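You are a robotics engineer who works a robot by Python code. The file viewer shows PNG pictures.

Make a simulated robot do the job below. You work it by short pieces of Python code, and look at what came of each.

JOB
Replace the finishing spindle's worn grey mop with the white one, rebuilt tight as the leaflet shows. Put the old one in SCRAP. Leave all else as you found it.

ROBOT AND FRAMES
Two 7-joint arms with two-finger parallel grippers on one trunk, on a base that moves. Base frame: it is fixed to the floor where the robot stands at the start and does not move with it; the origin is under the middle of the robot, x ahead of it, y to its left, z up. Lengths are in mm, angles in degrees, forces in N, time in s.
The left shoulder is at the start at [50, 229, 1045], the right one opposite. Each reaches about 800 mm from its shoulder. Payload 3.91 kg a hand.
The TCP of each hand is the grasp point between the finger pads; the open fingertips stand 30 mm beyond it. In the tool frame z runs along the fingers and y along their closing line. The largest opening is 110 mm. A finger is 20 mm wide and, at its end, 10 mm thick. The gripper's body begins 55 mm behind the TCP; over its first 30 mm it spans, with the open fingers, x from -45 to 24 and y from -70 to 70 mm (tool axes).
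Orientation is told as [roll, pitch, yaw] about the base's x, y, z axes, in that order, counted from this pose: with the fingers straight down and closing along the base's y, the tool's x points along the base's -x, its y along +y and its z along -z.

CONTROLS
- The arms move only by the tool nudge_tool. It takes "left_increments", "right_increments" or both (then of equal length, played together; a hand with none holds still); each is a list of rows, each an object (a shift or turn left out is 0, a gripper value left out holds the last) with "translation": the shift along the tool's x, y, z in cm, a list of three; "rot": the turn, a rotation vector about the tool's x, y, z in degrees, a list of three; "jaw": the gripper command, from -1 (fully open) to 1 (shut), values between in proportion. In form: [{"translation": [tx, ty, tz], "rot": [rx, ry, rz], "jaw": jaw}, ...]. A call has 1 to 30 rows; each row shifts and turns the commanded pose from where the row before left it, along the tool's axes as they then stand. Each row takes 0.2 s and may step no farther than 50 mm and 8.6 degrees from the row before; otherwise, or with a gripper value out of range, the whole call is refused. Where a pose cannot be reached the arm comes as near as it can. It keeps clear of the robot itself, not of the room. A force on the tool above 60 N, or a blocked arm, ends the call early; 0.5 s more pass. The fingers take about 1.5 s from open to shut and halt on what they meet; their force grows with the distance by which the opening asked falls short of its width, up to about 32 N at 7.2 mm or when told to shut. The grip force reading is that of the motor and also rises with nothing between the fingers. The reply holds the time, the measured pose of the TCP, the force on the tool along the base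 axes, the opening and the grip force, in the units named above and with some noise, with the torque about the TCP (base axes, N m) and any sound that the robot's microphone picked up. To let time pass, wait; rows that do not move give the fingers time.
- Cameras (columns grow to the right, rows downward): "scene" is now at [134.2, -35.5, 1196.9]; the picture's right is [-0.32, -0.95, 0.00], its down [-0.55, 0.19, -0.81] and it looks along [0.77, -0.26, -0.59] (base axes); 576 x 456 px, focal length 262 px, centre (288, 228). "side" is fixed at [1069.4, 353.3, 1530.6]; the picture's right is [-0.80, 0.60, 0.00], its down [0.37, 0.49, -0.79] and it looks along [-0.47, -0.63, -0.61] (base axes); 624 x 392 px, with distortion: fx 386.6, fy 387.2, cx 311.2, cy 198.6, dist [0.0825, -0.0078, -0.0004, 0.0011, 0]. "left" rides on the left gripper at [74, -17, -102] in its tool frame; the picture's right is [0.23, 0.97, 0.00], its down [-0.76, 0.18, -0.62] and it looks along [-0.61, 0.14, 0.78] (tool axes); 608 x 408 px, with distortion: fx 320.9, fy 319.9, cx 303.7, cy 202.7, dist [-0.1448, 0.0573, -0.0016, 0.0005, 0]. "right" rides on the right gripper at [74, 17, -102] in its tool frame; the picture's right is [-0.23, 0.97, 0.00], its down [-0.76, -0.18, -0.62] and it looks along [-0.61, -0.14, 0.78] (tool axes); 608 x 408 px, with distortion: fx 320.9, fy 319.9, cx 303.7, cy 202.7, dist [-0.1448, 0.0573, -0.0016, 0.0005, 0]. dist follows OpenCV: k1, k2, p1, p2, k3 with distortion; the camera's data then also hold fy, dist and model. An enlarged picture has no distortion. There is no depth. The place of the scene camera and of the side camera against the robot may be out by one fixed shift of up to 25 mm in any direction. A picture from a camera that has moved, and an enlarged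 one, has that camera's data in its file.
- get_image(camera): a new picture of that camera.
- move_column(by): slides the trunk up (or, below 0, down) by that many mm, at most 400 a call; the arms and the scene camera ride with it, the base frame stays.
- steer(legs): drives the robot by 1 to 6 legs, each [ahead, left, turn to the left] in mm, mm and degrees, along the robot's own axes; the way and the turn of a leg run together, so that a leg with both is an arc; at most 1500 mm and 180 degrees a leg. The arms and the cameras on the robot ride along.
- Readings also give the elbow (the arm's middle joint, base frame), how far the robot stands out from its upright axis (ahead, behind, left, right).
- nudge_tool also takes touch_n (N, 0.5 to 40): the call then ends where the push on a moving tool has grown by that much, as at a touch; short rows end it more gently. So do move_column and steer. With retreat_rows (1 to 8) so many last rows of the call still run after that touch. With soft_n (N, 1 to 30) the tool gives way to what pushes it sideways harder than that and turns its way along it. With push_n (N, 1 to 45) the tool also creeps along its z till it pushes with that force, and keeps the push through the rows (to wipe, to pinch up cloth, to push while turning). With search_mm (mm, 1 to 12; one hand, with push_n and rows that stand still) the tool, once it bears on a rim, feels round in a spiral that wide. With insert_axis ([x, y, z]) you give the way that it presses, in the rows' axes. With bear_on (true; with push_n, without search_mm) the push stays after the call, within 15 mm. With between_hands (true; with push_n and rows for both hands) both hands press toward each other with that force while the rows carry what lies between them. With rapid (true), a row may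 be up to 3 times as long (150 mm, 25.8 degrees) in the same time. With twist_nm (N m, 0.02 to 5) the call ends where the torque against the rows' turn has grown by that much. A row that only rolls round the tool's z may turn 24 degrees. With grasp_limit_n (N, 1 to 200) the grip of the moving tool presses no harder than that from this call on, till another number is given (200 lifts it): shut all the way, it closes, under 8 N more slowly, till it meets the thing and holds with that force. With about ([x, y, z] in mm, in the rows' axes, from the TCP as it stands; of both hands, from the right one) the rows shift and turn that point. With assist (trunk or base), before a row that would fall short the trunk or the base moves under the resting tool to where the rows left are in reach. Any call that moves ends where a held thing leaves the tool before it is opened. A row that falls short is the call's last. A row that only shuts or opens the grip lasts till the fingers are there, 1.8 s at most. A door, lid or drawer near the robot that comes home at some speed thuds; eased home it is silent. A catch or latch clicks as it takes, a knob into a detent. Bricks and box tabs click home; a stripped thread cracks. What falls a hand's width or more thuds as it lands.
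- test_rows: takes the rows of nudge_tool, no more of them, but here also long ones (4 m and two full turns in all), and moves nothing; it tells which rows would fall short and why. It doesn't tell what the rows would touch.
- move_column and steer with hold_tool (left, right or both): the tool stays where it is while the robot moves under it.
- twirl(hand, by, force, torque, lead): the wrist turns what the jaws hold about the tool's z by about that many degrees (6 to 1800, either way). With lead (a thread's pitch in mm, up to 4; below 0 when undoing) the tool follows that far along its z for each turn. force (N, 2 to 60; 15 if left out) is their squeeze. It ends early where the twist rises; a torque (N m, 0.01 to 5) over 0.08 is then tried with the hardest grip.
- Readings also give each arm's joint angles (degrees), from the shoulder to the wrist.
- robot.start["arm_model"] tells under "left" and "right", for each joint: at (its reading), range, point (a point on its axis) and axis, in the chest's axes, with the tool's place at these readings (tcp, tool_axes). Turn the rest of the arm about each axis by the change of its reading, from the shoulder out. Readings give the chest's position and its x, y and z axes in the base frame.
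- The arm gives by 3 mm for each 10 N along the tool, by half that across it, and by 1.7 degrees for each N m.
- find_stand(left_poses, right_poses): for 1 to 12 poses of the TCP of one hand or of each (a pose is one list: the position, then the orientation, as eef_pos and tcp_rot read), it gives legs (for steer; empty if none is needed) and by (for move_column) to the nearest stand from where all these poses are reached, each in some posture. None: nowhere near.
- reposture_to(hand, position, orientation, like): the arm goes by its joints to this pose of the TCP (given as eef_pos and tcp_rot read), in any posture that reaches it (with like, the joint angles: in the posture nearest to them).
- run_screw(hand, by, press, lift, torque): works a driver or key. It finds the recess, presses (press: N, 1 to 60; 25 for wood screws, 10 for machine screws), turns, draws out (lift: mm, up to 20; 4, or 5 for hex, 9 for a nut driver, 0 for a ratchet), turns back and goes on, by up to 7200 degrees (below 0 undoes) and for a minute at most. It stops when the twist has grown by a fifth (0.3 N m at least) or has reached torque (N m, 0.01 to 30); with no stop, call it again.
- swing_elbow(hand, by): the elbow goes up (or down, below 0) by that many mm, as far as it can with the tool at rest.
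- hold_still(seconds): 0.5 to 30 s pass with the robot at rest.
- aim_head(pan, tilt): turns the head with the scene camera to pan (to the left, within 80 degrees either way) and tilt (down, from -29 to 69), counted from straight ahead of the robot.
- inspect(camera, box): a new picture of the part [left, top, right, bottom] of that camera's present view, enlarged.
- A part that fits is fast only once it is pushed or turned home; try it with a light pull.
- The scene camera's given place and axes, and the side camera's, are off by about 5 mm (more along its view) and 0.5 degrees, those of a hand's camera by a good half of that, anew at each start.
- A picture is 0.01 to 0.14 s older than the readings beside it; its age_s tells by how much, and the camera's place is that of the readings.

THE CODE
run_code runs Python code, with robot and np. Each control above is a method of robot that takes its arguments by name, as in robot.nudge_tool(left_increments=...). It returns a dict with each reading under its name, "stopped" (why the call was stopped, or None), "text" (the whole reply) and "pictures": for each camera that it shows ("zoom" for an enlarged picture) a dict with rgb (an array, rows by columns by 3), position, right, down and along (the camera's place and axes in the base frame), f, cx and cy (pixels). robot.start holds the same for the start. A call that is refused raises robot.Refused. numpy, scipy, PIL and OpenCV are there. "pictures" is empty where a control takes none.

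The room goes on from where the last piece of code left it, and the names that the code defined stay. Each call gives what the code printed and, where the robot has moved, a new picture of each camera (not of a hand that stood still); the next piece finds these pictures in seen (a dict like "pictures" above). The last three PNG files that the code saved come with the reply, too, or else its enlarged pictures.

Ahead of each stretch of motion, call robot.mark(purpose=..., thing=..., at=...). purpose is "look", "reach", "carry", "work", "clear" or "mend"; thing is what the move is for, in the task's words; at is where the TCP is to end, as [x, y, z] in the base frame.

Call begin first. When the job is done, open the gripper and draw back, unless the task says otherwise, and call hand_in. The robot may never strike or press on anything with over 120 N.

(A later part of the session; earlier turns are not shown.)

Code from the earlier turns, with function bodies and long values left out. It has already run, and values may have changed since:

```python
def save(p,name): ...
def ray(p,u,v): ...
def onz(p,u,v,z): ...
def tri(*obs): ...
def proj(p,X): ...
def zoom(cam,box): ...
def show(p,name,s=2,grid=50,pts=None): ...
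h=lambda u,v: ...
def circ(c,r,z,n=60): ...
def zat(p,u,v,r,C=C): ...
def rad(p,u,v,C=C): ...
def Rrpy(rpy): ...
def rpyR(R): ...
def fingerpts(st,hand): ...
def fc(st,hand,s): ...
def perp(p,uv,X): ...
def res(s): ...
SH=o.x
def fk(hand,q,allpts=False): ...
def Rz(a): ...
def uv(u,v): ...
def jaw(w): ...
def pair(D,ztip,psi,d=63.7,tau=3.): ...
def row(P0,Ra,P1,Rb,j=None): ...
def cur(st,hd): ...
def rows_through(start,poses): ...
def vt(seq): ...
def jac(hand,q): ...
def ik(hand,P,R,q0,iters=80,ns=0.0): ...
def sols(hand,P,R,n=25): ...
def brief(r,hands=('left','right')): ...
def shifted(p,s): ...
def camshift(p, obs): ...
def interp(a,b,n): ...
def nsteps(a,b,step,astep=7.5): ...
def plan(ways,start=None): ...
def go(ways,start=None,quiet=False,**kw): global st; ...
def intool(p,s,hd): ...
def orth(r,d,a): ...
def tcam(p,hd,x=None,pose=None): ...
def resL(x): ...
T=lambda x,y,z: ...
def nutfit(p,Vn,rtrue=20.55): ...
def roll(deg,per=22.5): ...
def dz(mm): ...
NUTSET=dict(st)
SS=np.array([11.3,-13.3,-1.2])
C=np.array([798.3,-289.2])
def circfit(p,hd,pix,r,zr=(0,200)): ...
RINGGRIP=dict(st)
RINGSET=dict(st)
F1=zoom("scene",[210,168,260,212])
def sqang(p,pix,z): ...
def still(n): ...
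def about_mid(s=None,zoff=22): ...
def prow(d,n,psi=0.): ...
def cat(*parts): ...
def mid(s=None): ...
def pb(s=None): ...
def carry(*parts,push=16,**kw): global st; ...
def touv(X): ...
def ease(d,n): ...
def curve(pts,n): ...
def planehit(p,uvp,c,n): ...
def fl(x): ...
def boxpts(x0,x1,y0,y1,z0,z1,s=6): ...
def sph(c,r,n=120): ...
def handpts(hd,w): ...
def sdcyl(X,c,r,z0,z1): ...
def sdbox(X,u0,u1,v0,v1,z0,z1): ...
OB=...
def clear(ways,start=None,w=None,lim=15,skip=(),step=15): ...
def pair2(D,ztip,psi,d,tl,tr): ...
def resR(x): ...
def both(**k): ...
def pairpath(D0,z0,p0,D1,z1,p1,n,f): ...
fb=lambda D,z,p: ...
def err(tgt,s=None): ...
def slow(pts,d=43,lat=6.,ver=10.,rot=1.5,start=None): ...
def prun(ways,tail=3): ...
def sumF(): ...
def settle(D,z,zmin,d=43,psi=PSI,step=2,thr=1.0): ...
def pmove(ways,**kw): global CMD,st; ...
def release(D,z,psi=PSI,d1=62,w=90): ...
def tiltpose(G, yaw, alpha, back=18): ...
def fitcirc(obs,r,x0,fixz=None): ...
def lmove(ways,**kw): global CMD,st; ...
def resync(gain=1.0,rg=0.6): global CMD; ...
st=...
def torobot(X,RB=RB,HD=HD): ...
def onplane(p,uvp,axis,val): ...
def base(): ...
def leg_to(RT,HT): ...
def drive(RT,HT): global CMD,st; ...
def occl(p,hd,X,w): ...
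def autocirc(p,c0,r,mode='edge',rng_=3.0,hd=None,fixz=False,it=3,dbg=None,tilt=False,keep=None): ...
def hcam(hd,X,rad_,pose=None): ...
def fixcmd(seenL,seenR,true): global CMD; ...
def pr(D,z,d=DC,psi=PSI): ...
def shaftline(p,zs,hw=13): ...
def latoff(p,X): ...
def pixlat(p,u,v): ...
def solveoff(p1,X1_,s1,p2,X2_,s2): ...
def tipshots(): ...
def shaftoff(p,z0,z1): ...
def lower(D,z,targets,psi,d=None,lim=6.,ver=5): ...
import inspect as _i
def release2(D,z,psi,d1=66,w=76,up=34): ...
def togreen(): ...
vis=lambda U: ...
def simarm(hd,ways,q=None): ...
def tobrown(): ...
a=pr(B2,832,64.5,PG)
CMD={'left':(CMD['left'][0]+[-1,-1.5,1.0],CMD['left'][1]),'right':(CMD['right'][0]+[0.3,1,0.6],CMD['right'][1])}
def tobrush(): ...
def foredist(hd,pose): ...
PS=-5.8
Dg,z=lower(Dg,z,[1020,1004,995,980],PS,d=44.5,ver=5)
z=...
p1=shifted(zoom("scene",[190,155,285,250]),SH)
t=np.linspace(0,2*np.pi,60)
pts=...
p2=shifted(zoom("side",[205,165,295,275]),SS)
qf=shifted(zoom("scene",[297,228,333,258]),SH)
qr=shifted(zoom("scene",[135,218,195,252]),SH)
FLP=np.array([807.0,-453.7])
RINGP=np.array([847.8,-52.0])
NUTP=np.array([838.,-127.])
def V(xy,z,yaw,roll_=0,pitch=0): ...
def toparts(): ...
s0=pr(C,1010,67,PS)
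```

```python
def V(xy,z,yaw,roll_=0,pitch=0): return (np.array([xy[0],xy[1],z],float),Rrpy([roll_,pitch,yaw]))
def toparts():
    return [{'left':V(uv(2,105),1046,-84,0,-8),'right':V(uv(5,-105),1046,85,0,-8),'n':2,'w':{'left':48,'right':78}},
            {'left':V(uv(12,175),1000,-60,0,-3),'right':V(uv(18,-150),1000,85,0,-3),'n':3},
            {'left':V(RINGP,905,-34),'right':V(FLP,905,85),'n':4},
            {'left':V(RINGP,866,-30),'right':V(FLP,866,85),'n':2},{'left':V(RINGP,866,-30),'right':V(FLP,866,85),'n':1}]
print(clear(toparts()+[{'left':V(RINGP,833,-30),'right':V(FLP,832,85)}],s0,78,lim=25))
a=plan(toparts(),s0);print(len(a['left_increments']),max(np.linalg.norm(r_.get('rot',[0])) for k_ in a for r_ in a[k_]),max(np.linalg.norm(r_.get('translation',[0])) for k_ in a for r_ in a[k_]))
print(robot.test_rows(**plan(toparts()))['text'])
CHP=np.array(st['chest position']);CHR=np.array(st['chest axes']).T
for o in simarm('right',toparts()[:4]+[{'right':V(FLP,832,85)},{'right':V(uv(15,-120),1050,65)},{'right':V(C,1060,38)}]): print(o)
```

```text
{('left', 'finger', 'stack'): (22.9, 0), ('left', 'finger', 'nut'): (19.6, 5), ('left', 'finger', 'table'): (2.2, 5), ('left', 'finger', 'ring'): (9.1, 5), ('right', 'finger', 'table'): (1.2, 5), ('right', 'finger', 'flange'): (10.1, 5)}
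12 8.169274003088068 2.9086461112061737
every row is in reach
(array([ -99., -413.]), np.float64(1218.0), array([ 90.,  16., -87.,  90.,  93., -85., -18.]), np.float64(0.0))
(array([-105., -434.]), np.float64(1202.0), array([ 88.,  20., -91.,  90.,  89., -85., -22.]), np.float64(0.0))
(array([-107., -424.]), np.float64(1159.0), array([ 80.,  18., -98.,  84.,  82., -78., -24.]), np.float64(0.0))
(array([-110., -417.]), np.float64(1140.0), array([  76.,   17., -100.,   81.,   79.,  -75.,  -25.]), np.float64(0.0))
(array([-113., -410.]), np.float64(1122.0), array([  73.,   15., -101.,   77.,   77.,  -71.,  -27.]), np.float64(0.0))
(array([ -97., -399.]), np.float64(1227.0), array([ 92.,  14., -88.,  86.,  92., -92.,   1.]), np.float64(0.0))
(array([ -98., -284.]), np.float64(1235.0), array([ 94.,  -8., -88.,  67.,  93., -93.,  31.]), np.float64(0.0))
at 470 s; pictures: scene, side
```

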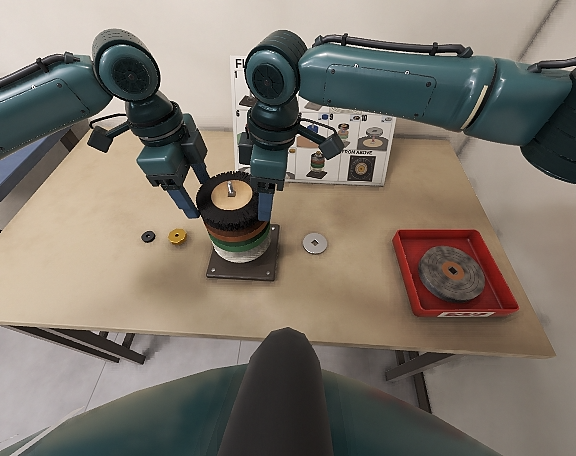

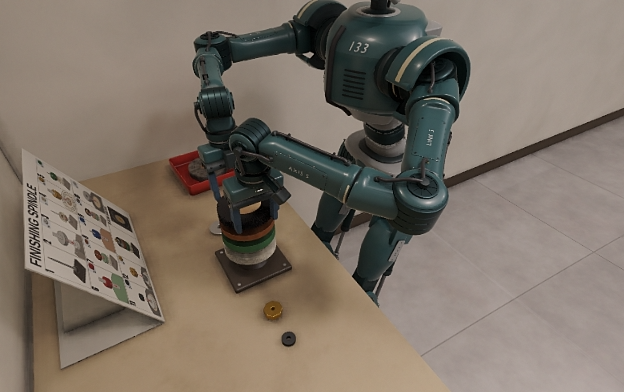

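```python
robot.mark(purpose="clear",thing="brush wheel",at=[798.3,-289.2,1040])
release2(Dg,z,PS,67,82,34)
if not st['stopped']:
    err(CMD);resync(1.0,0.8);DZ={'left':0.,'right':0.}
    robot.mark(purpose="reach",thing="grey flange (right hand) and black ring (left hand)",at=[FLP[0],FLP[1],832])
    lmove(toparts())
    err(CMD)
    pR=hcam('right',np.r_[FLP,808.3],38);print('flange',autocirc(pR,[FLP[0],FLP[1],808.3],29,'edge',6,'right',fixz=True),autocirc(pR,[FLP[0],FLP[1],808.3],29,'edge',6,'right',dbg='a.png'))
    pL=hcam('left',np.r_[RINGP,808.8],24);print('ring',autocirc(pL,[RINGP[0],RINGP[1],808.8],14.5,'edge',5,None,fixz=True),autocirc(pL,[RINGP[0],RINGP[1],808.8],14.5,'edge',5,None,dbg='b.png'))
```

```text
t 472.1 None mid [ 796.8 -288.7 1042.2] sep 148.4 psi -6.6 dz 1.8 sumF [-1.  -1.   0.5] Fl [-0.8 -1.3  0.1] Fr [-0.2  0.3  0.4] rot [-0.1, -9.7, -95.9] [-0.2, -10.1, 84.3] M [0.01, 0.02, 0.02] [0.02, 0.0, 0.0] out [504.0, 295.0, 520.0, 331.0] chest z 1216.6 {}
   w 81.4 81.8 el [651.6, 60.9, 1158.1] [660.0, -668.7, 1217.0]
  err left [2.2 1.8 2.6] [ 0.3  0.1 -0.1]
  err right [-0.1  0.1  0.8] [ 0.1 -0.2  0.1]
t 474.8 stopped: None
  left [848.0, -50.2, 867.3] [-0.3, 0.2, -29.9] F [-0.4, -0.7, 0.5] M [-0.01, 0.0, 0.0] w 47.4 g 0.1 q [54.9, 57.7, -69.6, 87.4, 72.7, -79.5, 4.7] el [594.1, 100.7, 1117.1]
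  right [806.9, -453.9, 866.9] [0.1, 0.1, 84.8] F [0.1, -0.4, -0.4] M [0.02, -0.01, -0.02] w 77.5 g 0.1 q [76.1, 16.9, -99.5, 80.3, 78.7, -74.8, -25.5] el [644.1, -690.6, 1141.1]
  chest [339.4, -353.6, 1216.5] base [336.9, -353.8, -6.5] out [534.0, 295.0, 547.0, 365.0]
  extra {"left joints allow a turn about the tool's z of": [180.0, -170.0], "right joints allow a turn about the tool's z of": [200.0, -140.0]}
  err left [0.2 1.8 1.3] [-0.2  0.3  0.1]
  err right [-0.1 -0.2  0.9] [-0.1  0.1 -0.2]
flange (array([ 807.8, -453.9,  808.3]), 46, 114) (array([ 809.6, -450.3,  802.2]), 101, 120)
ring (array([847.6, -54.1, 808.8]), 104, 115) (array([847.2, -54. , 809.6]), 96, 112)
at 475 s; pictures: scene, right, left, side, a.png, b.png
```

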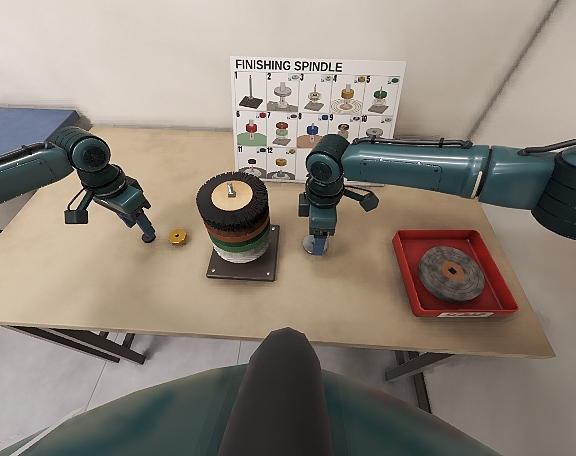

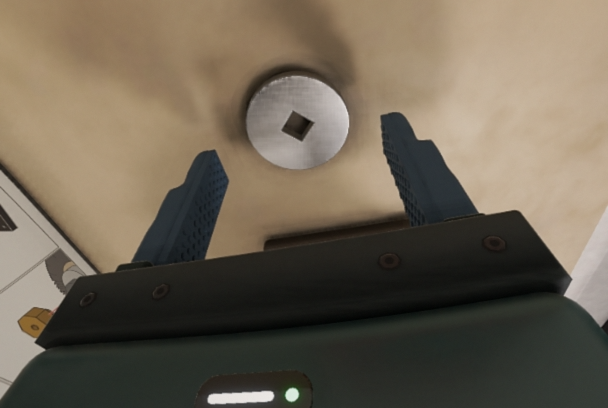

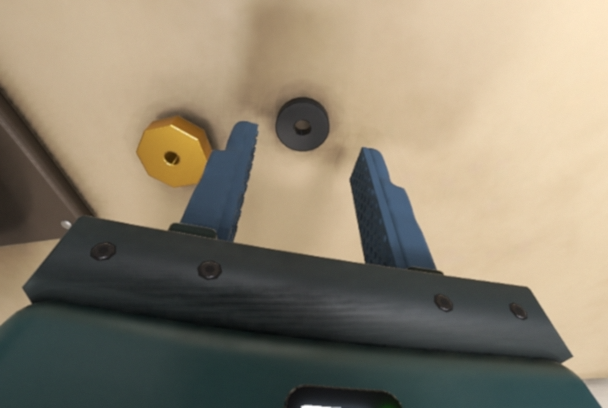

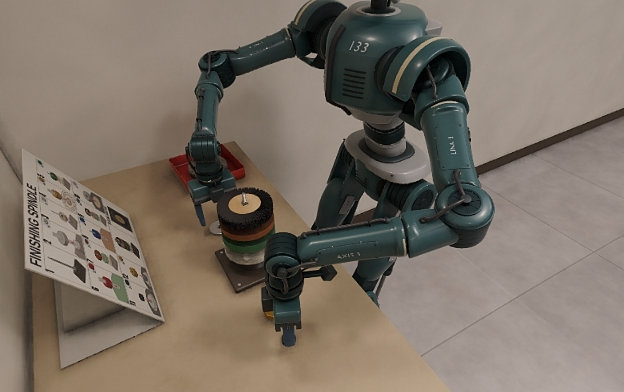

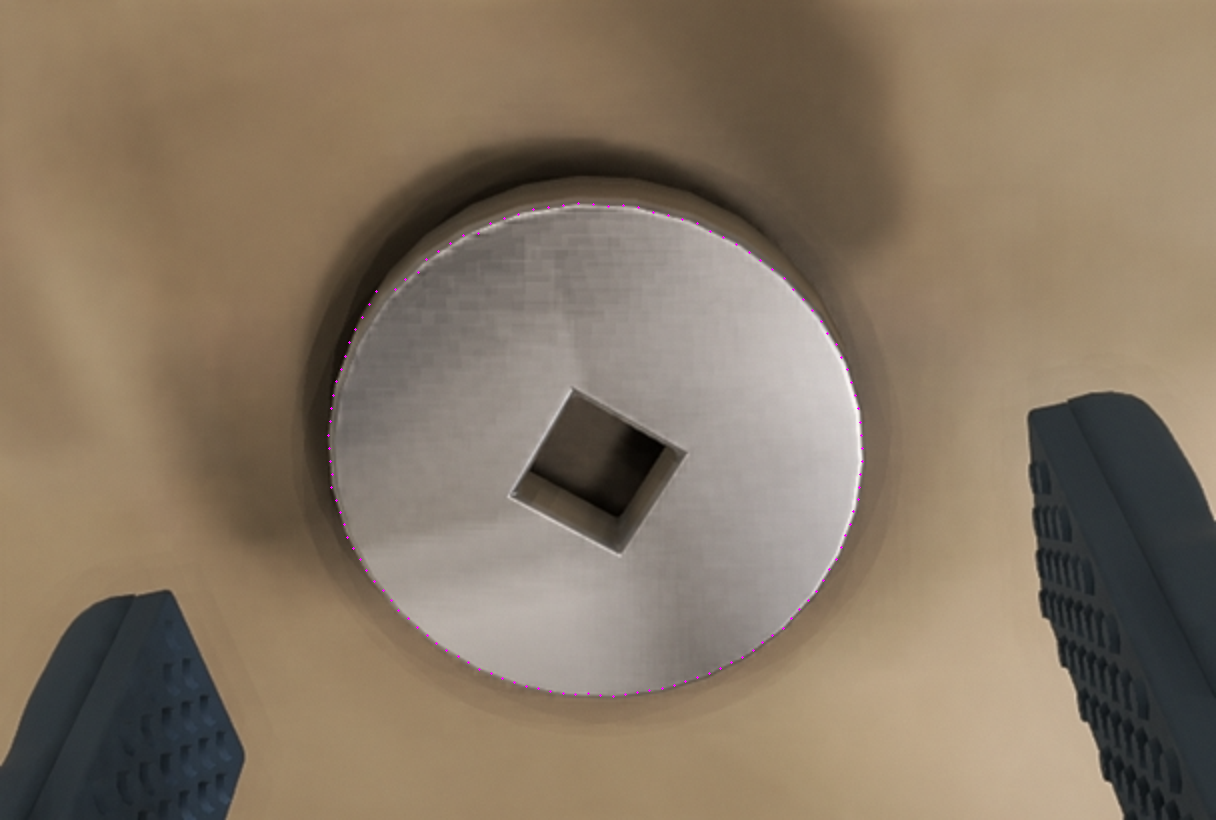

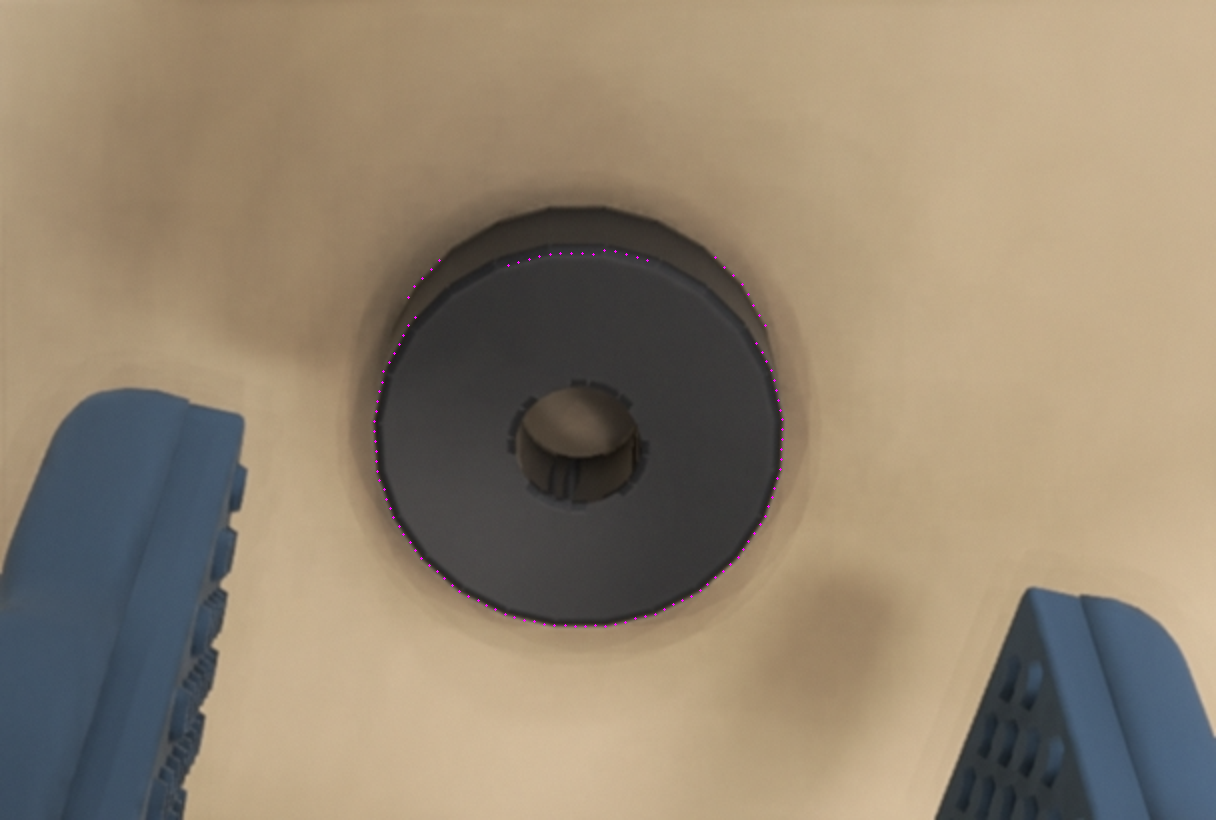

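```python
r_=sqang(pR,[(573,386),(689,453),(620,555),(507,497)],807.5);print(r_,autocirc(pR,[808,-453.6,807.5],28,'edge',3,None))
FLP=np.array([808.0,-453.6]);RINGP=np.array([848.2,-54.3])
lmove([{'left':V(RINGP,842,-30),'right':V(FLP,842,85),'n':2,'w':{'left':40,'right':68}}])
lmove([{'left':V(RINGP,832.3,-30),'right':V(FLP,831.8,85),'n':2}],touch_n=5)
if not st['stopped']:
    st=robot.nudge_tool(left_increments=[{'jaw':1}],right_increments=[{'jaw':1}],grasp_limit_n=20);brief(st)
p1=shifted(zoom("scene",[285,215,345,265]),SH)
p3=shifted(zoom("scene",[125,205,195,260]),SH)
```

```text
(array([ 808.7, -452.5,  807.5]), 41.1, np.float64(14.2)) (array([ 808.7, -452.8,  808. ]), 105, 120)
t 475.7 stopped: None
  left [847.4, -53.4, 841.9] [-0.3, 0.2, -29.9] F [-0.5, -0.4, -0.3] M [-0.03, 0.0, -0.01] w 40.4 g 0.0 q [54.4, 56.3, -72.4, 84.9, 72.2, -76.1, 4.5] el [599.5, 98.7, 1107.7]
  right [807.7, -454.3, 842.3] [0.1, 0.1, 84.8] F [0.0, 0.0, 0.6] M [-0.01, 0.0, 0.02] w 67.7 g 0.2 q [74.7, 15.8, -101.6, 77.5, 78.4, -71.9, -26.4] el [642.3, -684.1, 1130.8]
  chest [338.1, -353.2, 1215.0] base [336.9, -353.8, -6.5] out [535.0, 295.0, 542.0, 361.0]
  extra {"left joints allow a turn about the tool's z of": [180.0, -170.0], "right joints allow a turn about the tool's z of": [200.0, -140.0]}
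t 476.4 stopped: None
  left [845.7, -54.6, 832.6] [-0.4, 0.2, -30.0] F [-0.6, -0.1, 0.1] M [-0.02, 0.01, 0.04] w 40.4 g 0.0 q [53.5, 55.7, -72.6, 84.2, 71.7, -75.1, 4.5] el [600.1, 93.6, 1104.2]
  right [808.4, -453.8, 831.1] [0.1, 0.2, 84.8] F [0.4, -0.4, 0.3] M [-0.02, -0.06, 0.0] w 67.7 g 0.1 q [73.5, 15.2, -101.9, 76.2, 77.7, -71.0, -26.8] el [641.2, -683.6, 1124.7]
  chest [338.3, -353.2, 1214.9] base [336.9, -353.8, -6.5] out [535.0, 295.0, 540.0, 359.0]
  extra {"left joints allow a turn about the tool's z of": [180.0, -170.0], "right joints allow a turn about the tool's z of": [200.0, -140.0]}
t 477.6 stopped: None
  left [845.7, -54.6, 832.7] [-0.4, 0.2, -30.0] F [0.4, -0.1, -0.4] M [-0.03, 0.02, 0.0] w 27.2 g 18.9 q [53.5, 55.7, -72.6, 84.2, 71.7, -75.1, 4.5] el [600.1, 93.6, 1104.2]
  right [808.4, -453.7, 831.3] [0.0, 0.2, 84.8] F [0.1, -0.1, 0.3] M [-0.01, 0.02, -0.01] w 57.1 g 19.1 q [73.6, 15.2, -101.9, 76.2, 77.7, -71.0, -26.8] el [641.2, -683.6, 1124.7]
  chest [338.2, -353.1, 1215.0] base [336.9, -353.8, -6.5] out [535.0, 295.0, 540.0, 359.0]
  extra {'left_mean force': [0.04, 0.04, 0.27], 'right_mean force': [-0.03, -0.03, 0.02], "left joints allow a turn about the tool's z of": [180.0, -170.0], "right joints allow a turn about the tool's z of": [200.0, -140.0]}
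at 478 s; pictures: scene, right, left, side, 571_zoom.png, 572_zoom.png
```

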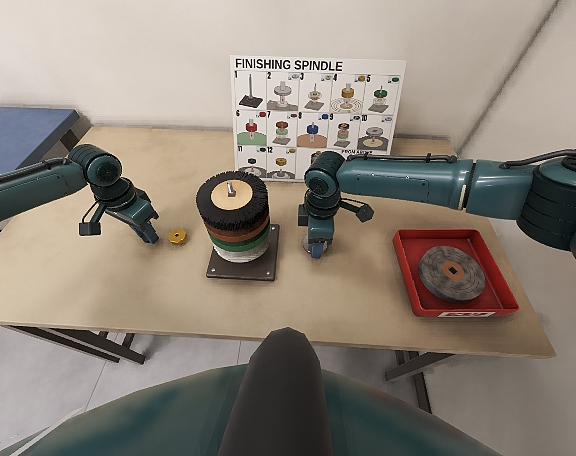

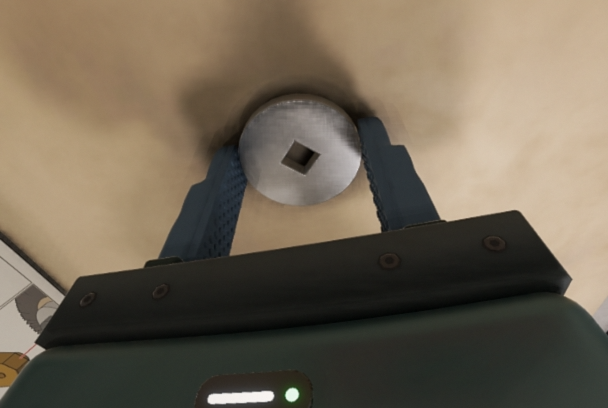

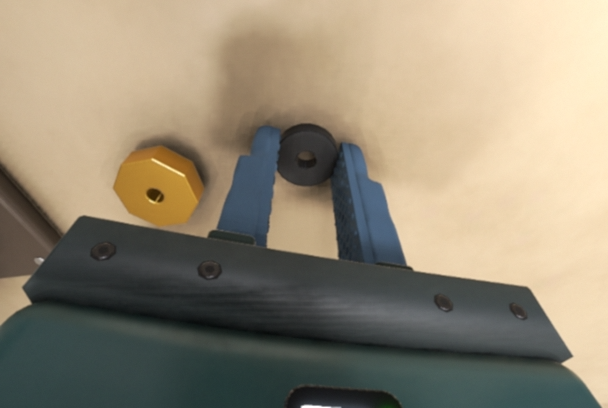

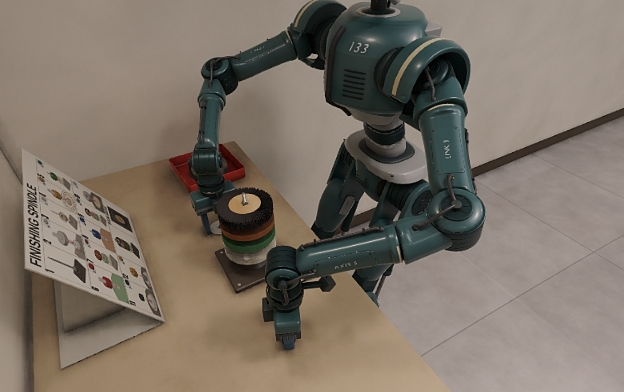

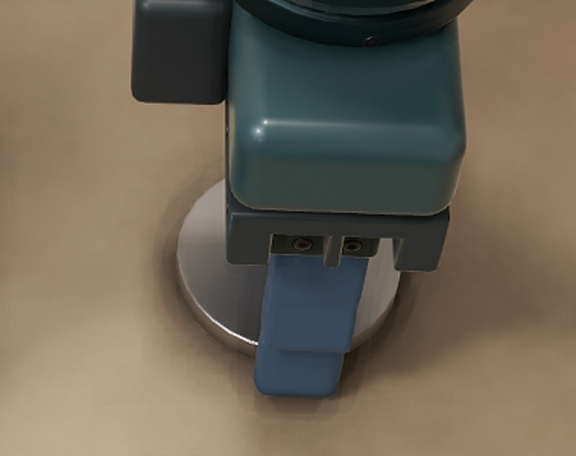

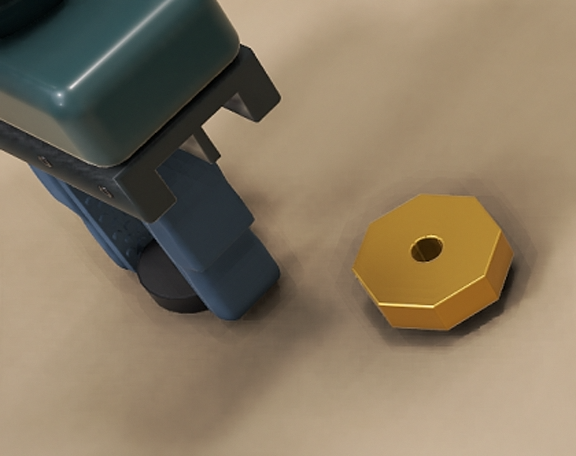

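```python
YF=85-(41.1+5.7)
ways=[{'left':V(RINGP,850,-30),'right':V(FLP,850,85),'n':1},{'left':V(RINGP+[-4,-5],920,-30),'right':V(FLP+[0,3],920,78),'n':3},
      {'left':V(uv(18,215),1010,-30),'right':V(uv(20,-140),1020,62),'n':4},{'left':V(uv(14,195),1045,-30),'right':V(uv(14,-100),1062,52),'n':2},
      {'left':V(uv(12,185),1058,-30),'right':V(C+[0,-12],1066,YF+1),'n':4},{'left':V(uv(12,185),1058,-30),'right':V(C,1060,YF),'n':2},{'left':V(uv(12,185),1058,-30),'right':V(C,1060,YF),'n':1}]
cl=clear(ways,None,None,lim=22,skip=('flange','ring','table'));print(cl)
if not cl:
    robot.mark(purpose="carry",thing="grey flange",at=[C[0],C[1],1023])
    lmove(ways);err(CMD)
    p1=shifted(zoom("scene",[200,150,265,215]),SH);show(p1,'a.png',grid=0)
    p2=shifted(zoom("side",[222,168,268,208]),SS);show(p2,'b.png',grid=0)
    pR=hcam('right',np.r_[C,1037],36);show(pR,'c.png',grid=0)
```

```text
{('right', 'finger', 'shaft'): (15.5, 4)}
at 478 s; pictures: none, as the robot has not moved
```

```python
robot.mark(purpose="carry",thing="grey flange",at=[C[0],C[1],1023])
lmove(ways);err(CMD)
p1=shifted(zoom("scene",[200,150,265,215]),SH);show(p1,'a.png',grid=0)
p2=shifted(zoom("side",[222,168,268,208]),SS);show(p2,'b.png',grid=0)
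pR=hcam('right',np.r_[C,1037],36);show(pR,'c.png',grid=0)
```

```text
t 481.2 stopped: None
  left [828.3, -104.6, 1057.0] [-0.4, 0.2, -30.0] F [0.1, 0.4, -1.2] M [0.0, 0.01, 0.0] w 27.2 g 18.8 q [74.6, 57.8, -64.0, 101.6, 84.9, -104.3, 18.1] el [621.7, 98.8, 1175.9]
  right [799.8, -289.1, 1059.2] [0.0, -0.1, 37.9] F [-0.2, 0.2, -1.8] M [-0.01, -0.01, -0.02] w 57.1 g 19.2 q [94.0, -7.9, -88.8, 67.0, 93.4, -92.1, 30.4] el [668.9, -561.8, 1235.3]
  chest [338.3, -352.9, 1215.2] base [336.9, -353.8, -6.5] out [507.0, 295.0, 552.0, 295.0]
  extra {"left joints allow a turn about the tool's z of": [190.0, -150.0], "right joints allow a turn about the tool's z of": [140.0, -200.0]}
  err left [-1.9  2.  -1. ] [-0.2  0.4  0. ]
  err right [ 1.5  0.1 -0.8] [ 0.1 -0.1 -0.3]
at 481 s; pictures: scene, right, left, side, a.png, b.png, c.png
```

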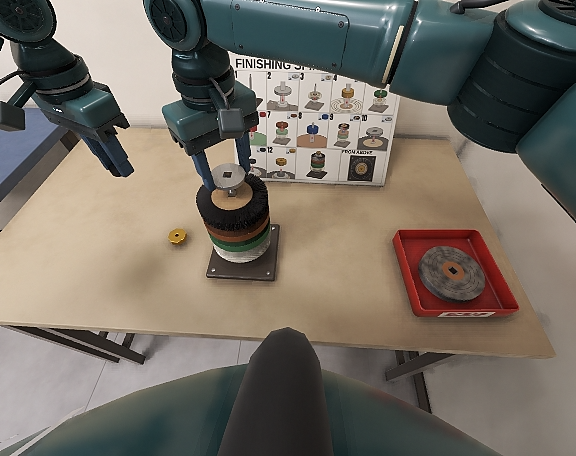

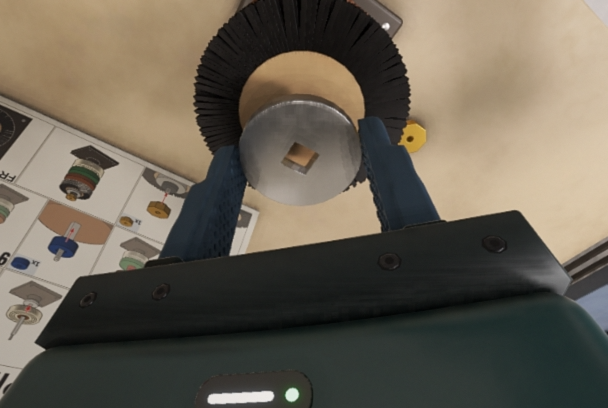

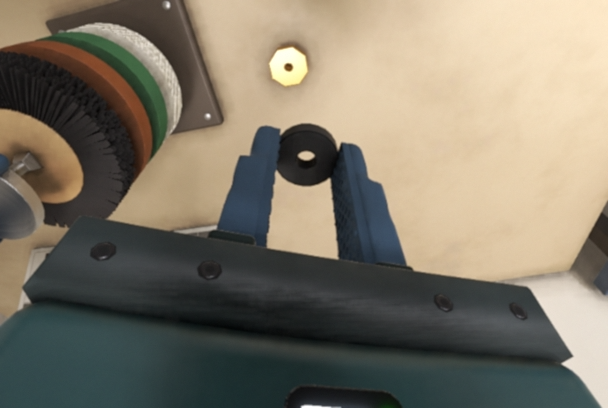

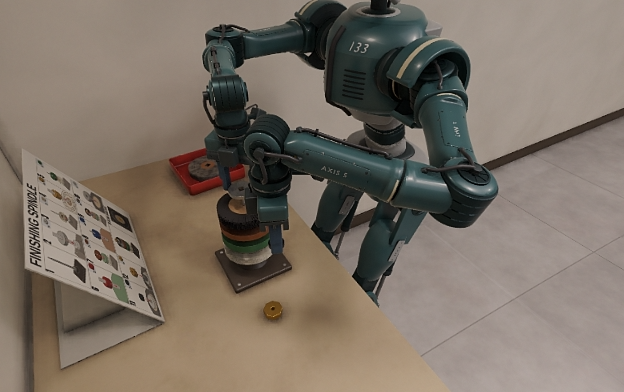

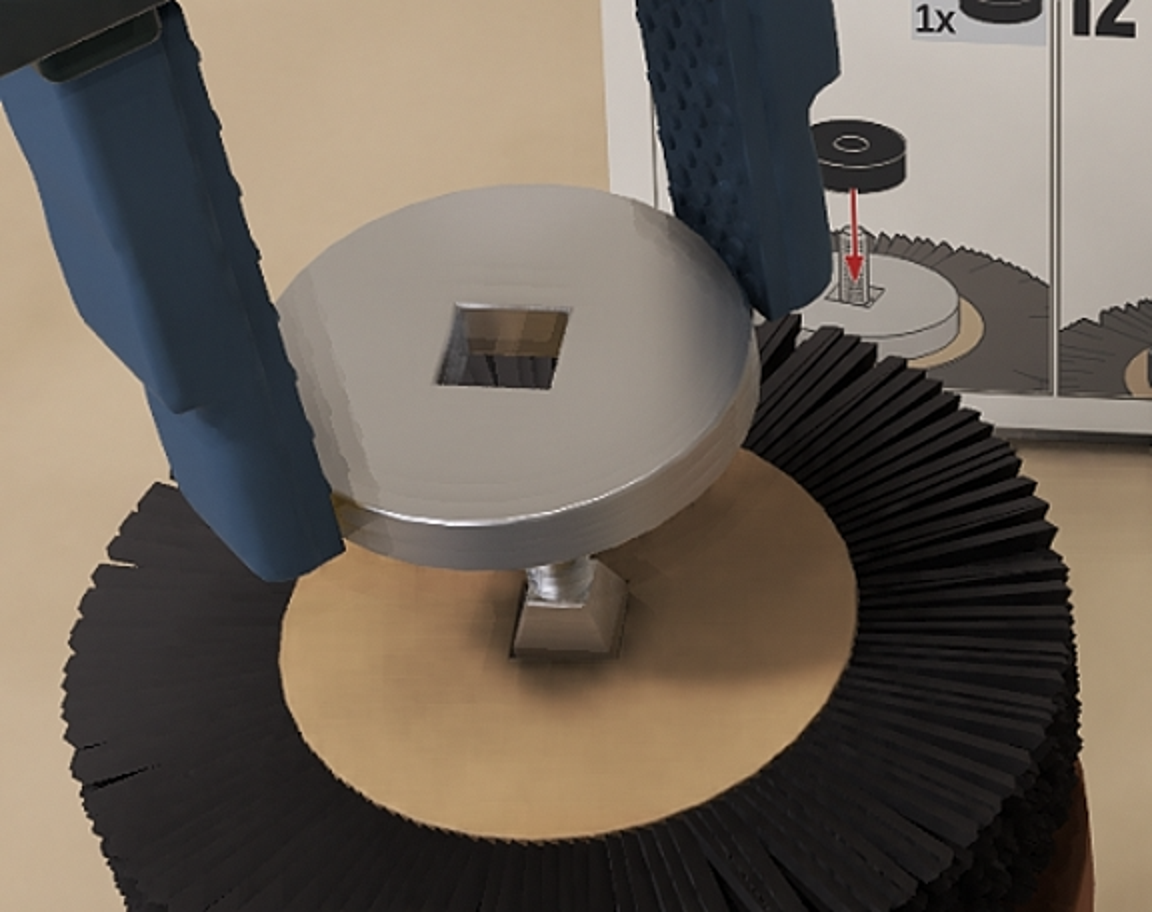

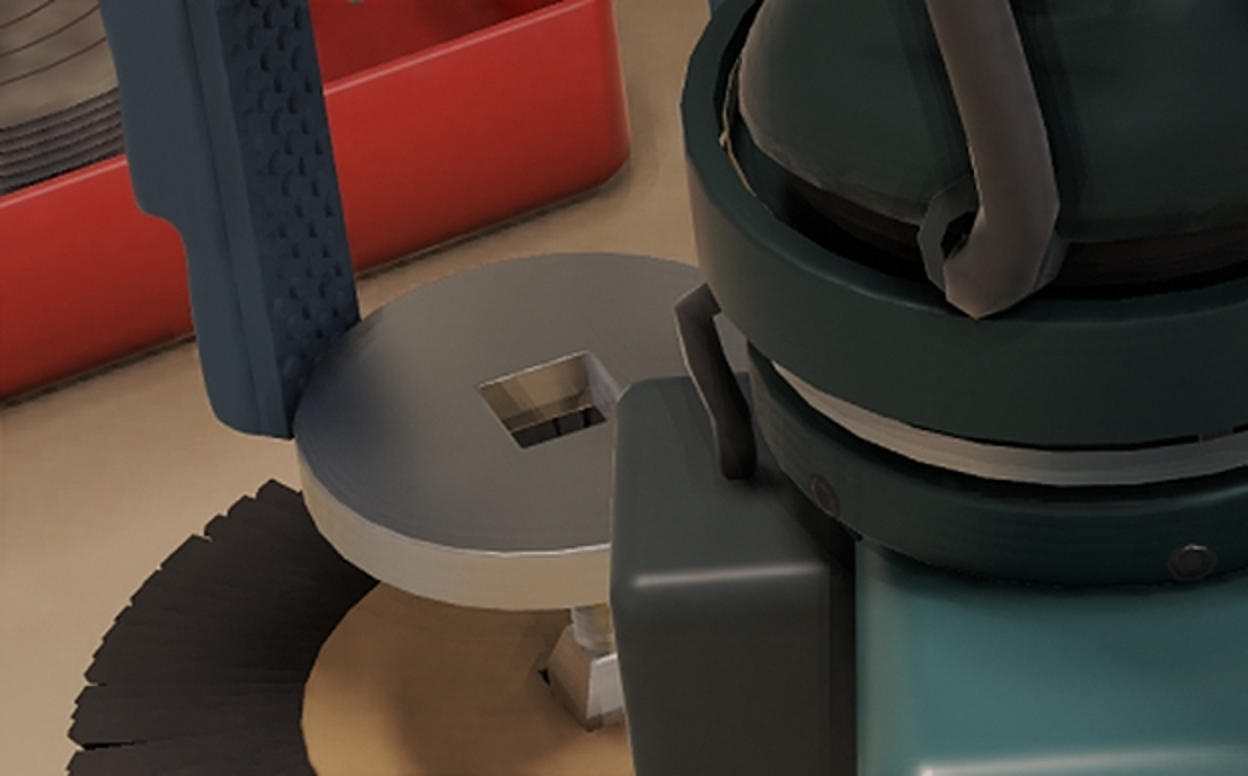

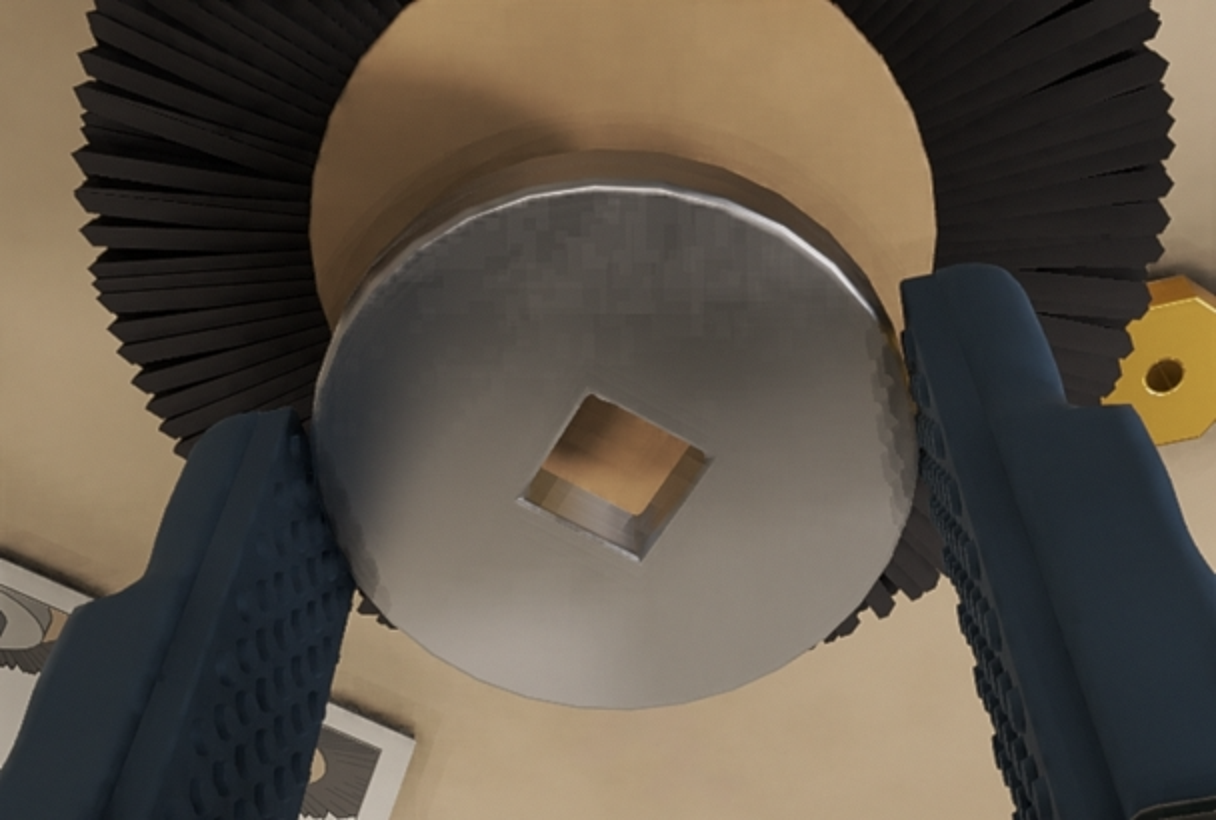

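```python
a1=sqang(p1,[(456,302),(574,307),(552,390),(434,385)],1036.3);print(a1)
f1=autocirc(p1,[a1[0][0],a1[0][1],1036.3],28,'edge',2,None,fixz=True);print(f1)
h1_=autocirc(p1,[793,-289.5,992],35.25,'edge',4,None,fixz=True,keep=lambda U:U[:,0]<0.3);print(h1_)
s1_=sqang(p1,[(526,573),(630,578),(620,660),(509,657)],992);print('sq',onz(p1,*h(509,657),992),onz(p1,*h(620,660),992))
f2=autocirc(p2,[799,-289,1036.3],28,'edge',4,None,fixz=True,keep=lambda U:U[:,0]>-0.3,dbg='a.png');print(f2)
hc=(onz(p2,*h(476,386),1036.3)+onz(p2,*h(586,350),1036.3))/2;print(hc,onz(p2,*h(476,386),1036.3),onz(p2,*h(522,448),1036.3),onz(p2,*h(586,350),1036.3))
hc=(onz(p2,*h(522,448),1036.3)+onz(p2,*h(586,350),1036.3))/2
print(solveoff(p1,f1[0],latoff(p1,h1_[0])[1],p2,f2[0],0.2),solveoff(p1,a1[0],latoff(p1,h1_[0])[1],p2,hc,0.2))
pH=hcam('right',np.r_[C,992],42)
print('hand: hub',autocirc(pH,[C[0],C[1],992.8],35.25,'edge',4,None,fixz=True,keep=lambda U:U@(CMD['right'][1][:,0])>-0.1,dbg='b.png'),'flange',sqang(pR,[(592,390),(714,459),(640,562),(517,500)],1037))
```

```text
(array([ 797.3, -289. , 1036.3]), -5.8, np.float64(14.1))
(array([ 798.3, -288.9, 1036.3]), 59, 94)
(array([ 793.7, -289. ,  992. ]), 37, 69)
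sq [ 789.05223763 -282.10150868  992.        ] [ 787.8672932  -296.11168444  992.        ]
(array([ 802.1, -289.9, 1036.3]), 21, 64)
[ 801.63719037 -292.22020953 1036.3       ] [ 808.16250367 -292.85328033 1036.3       ] [ 809.56579594 -279.63315075 1036.3       ] [ 795.11187708 -291.58713874 1036.3       ]
[4.35 0.04] [ 2.52 -0.27]
hand: hub (array([ 796.5, -289.1,  992.8]), 57, 64) flange (array([ 799.2, -288.2, 1037. ]), -6.5, np.float64(13.5))
at 481 s; pictures: a.png, b.png
```

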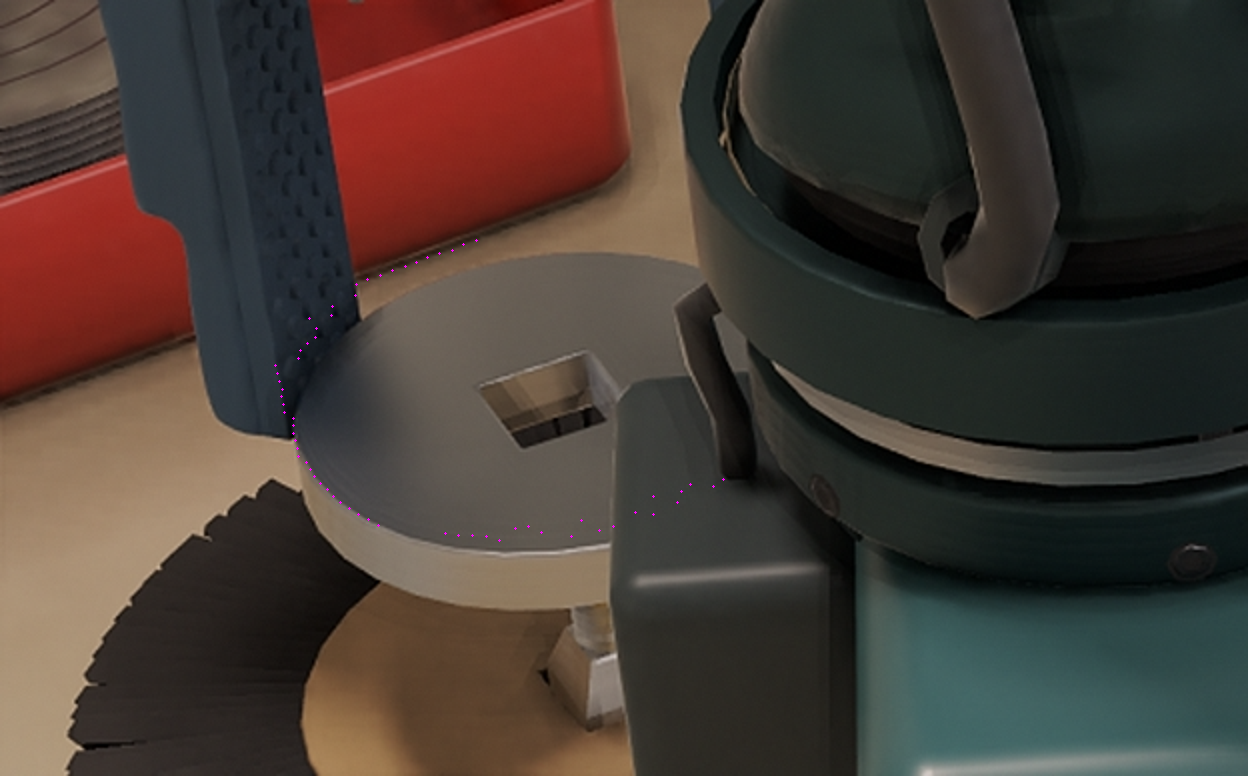

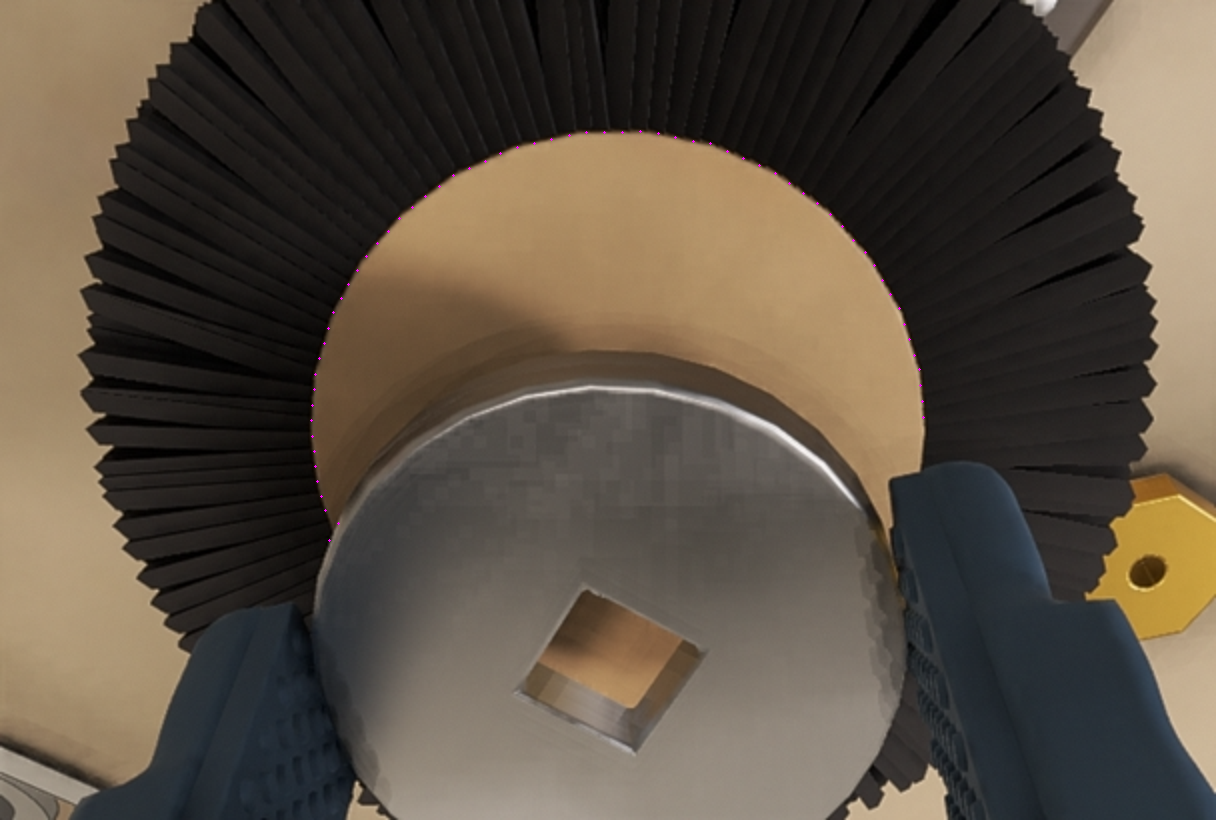

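```python
CF=C+[-2.6,-0.2]
lmove([{'right':V(CF,1054,YF),'n':2},{'right':V(CF,1021.5,YF),'n':8},{'right':V(CF,1021.5,YF),'n':1}],touch_n=4)
p1=shifted(zoom("scene",[200,155,265,220]),SH);show(p1,'a.png',grid=0)
pR=hcam('right',np.r_[C,1000],38);show(pR,'c.png',grid=0)
```

```text
t 483.9 stopped: stopped in row 11 (right hand): the force on the tool changed by as much as was asked; the commanded pose now lies on the row's line, as far along as the tool got
  right [798.7, -290.2, 1026.5] [0.0, 0.0, 37.9] F [-0.1, 0.5, -1.9] M [0.01, -0.01, -0.04] w 57.1 g 19.2 q [90.5, -7.5, -90.6, 68.2, 90.7, -89.5, 31.1] el [670.2, -562.3, 1214.4]
  chest [338.3, -353.1, 1215.2] base [336.9, -353.8, -6.5] out [507.0, 295.0, 552.0, 295.0]
  extra {"right joints allow a turn about the tool's z of": [140.0, -200.0], 'stopped in row 11 (right hand)': "the force on the tool changed by as much as was asked; the commanded pose now lies on the row's line, as far along as the tool got"}
at 484 s; pictures: scene, right, side, a.png, c.png
```

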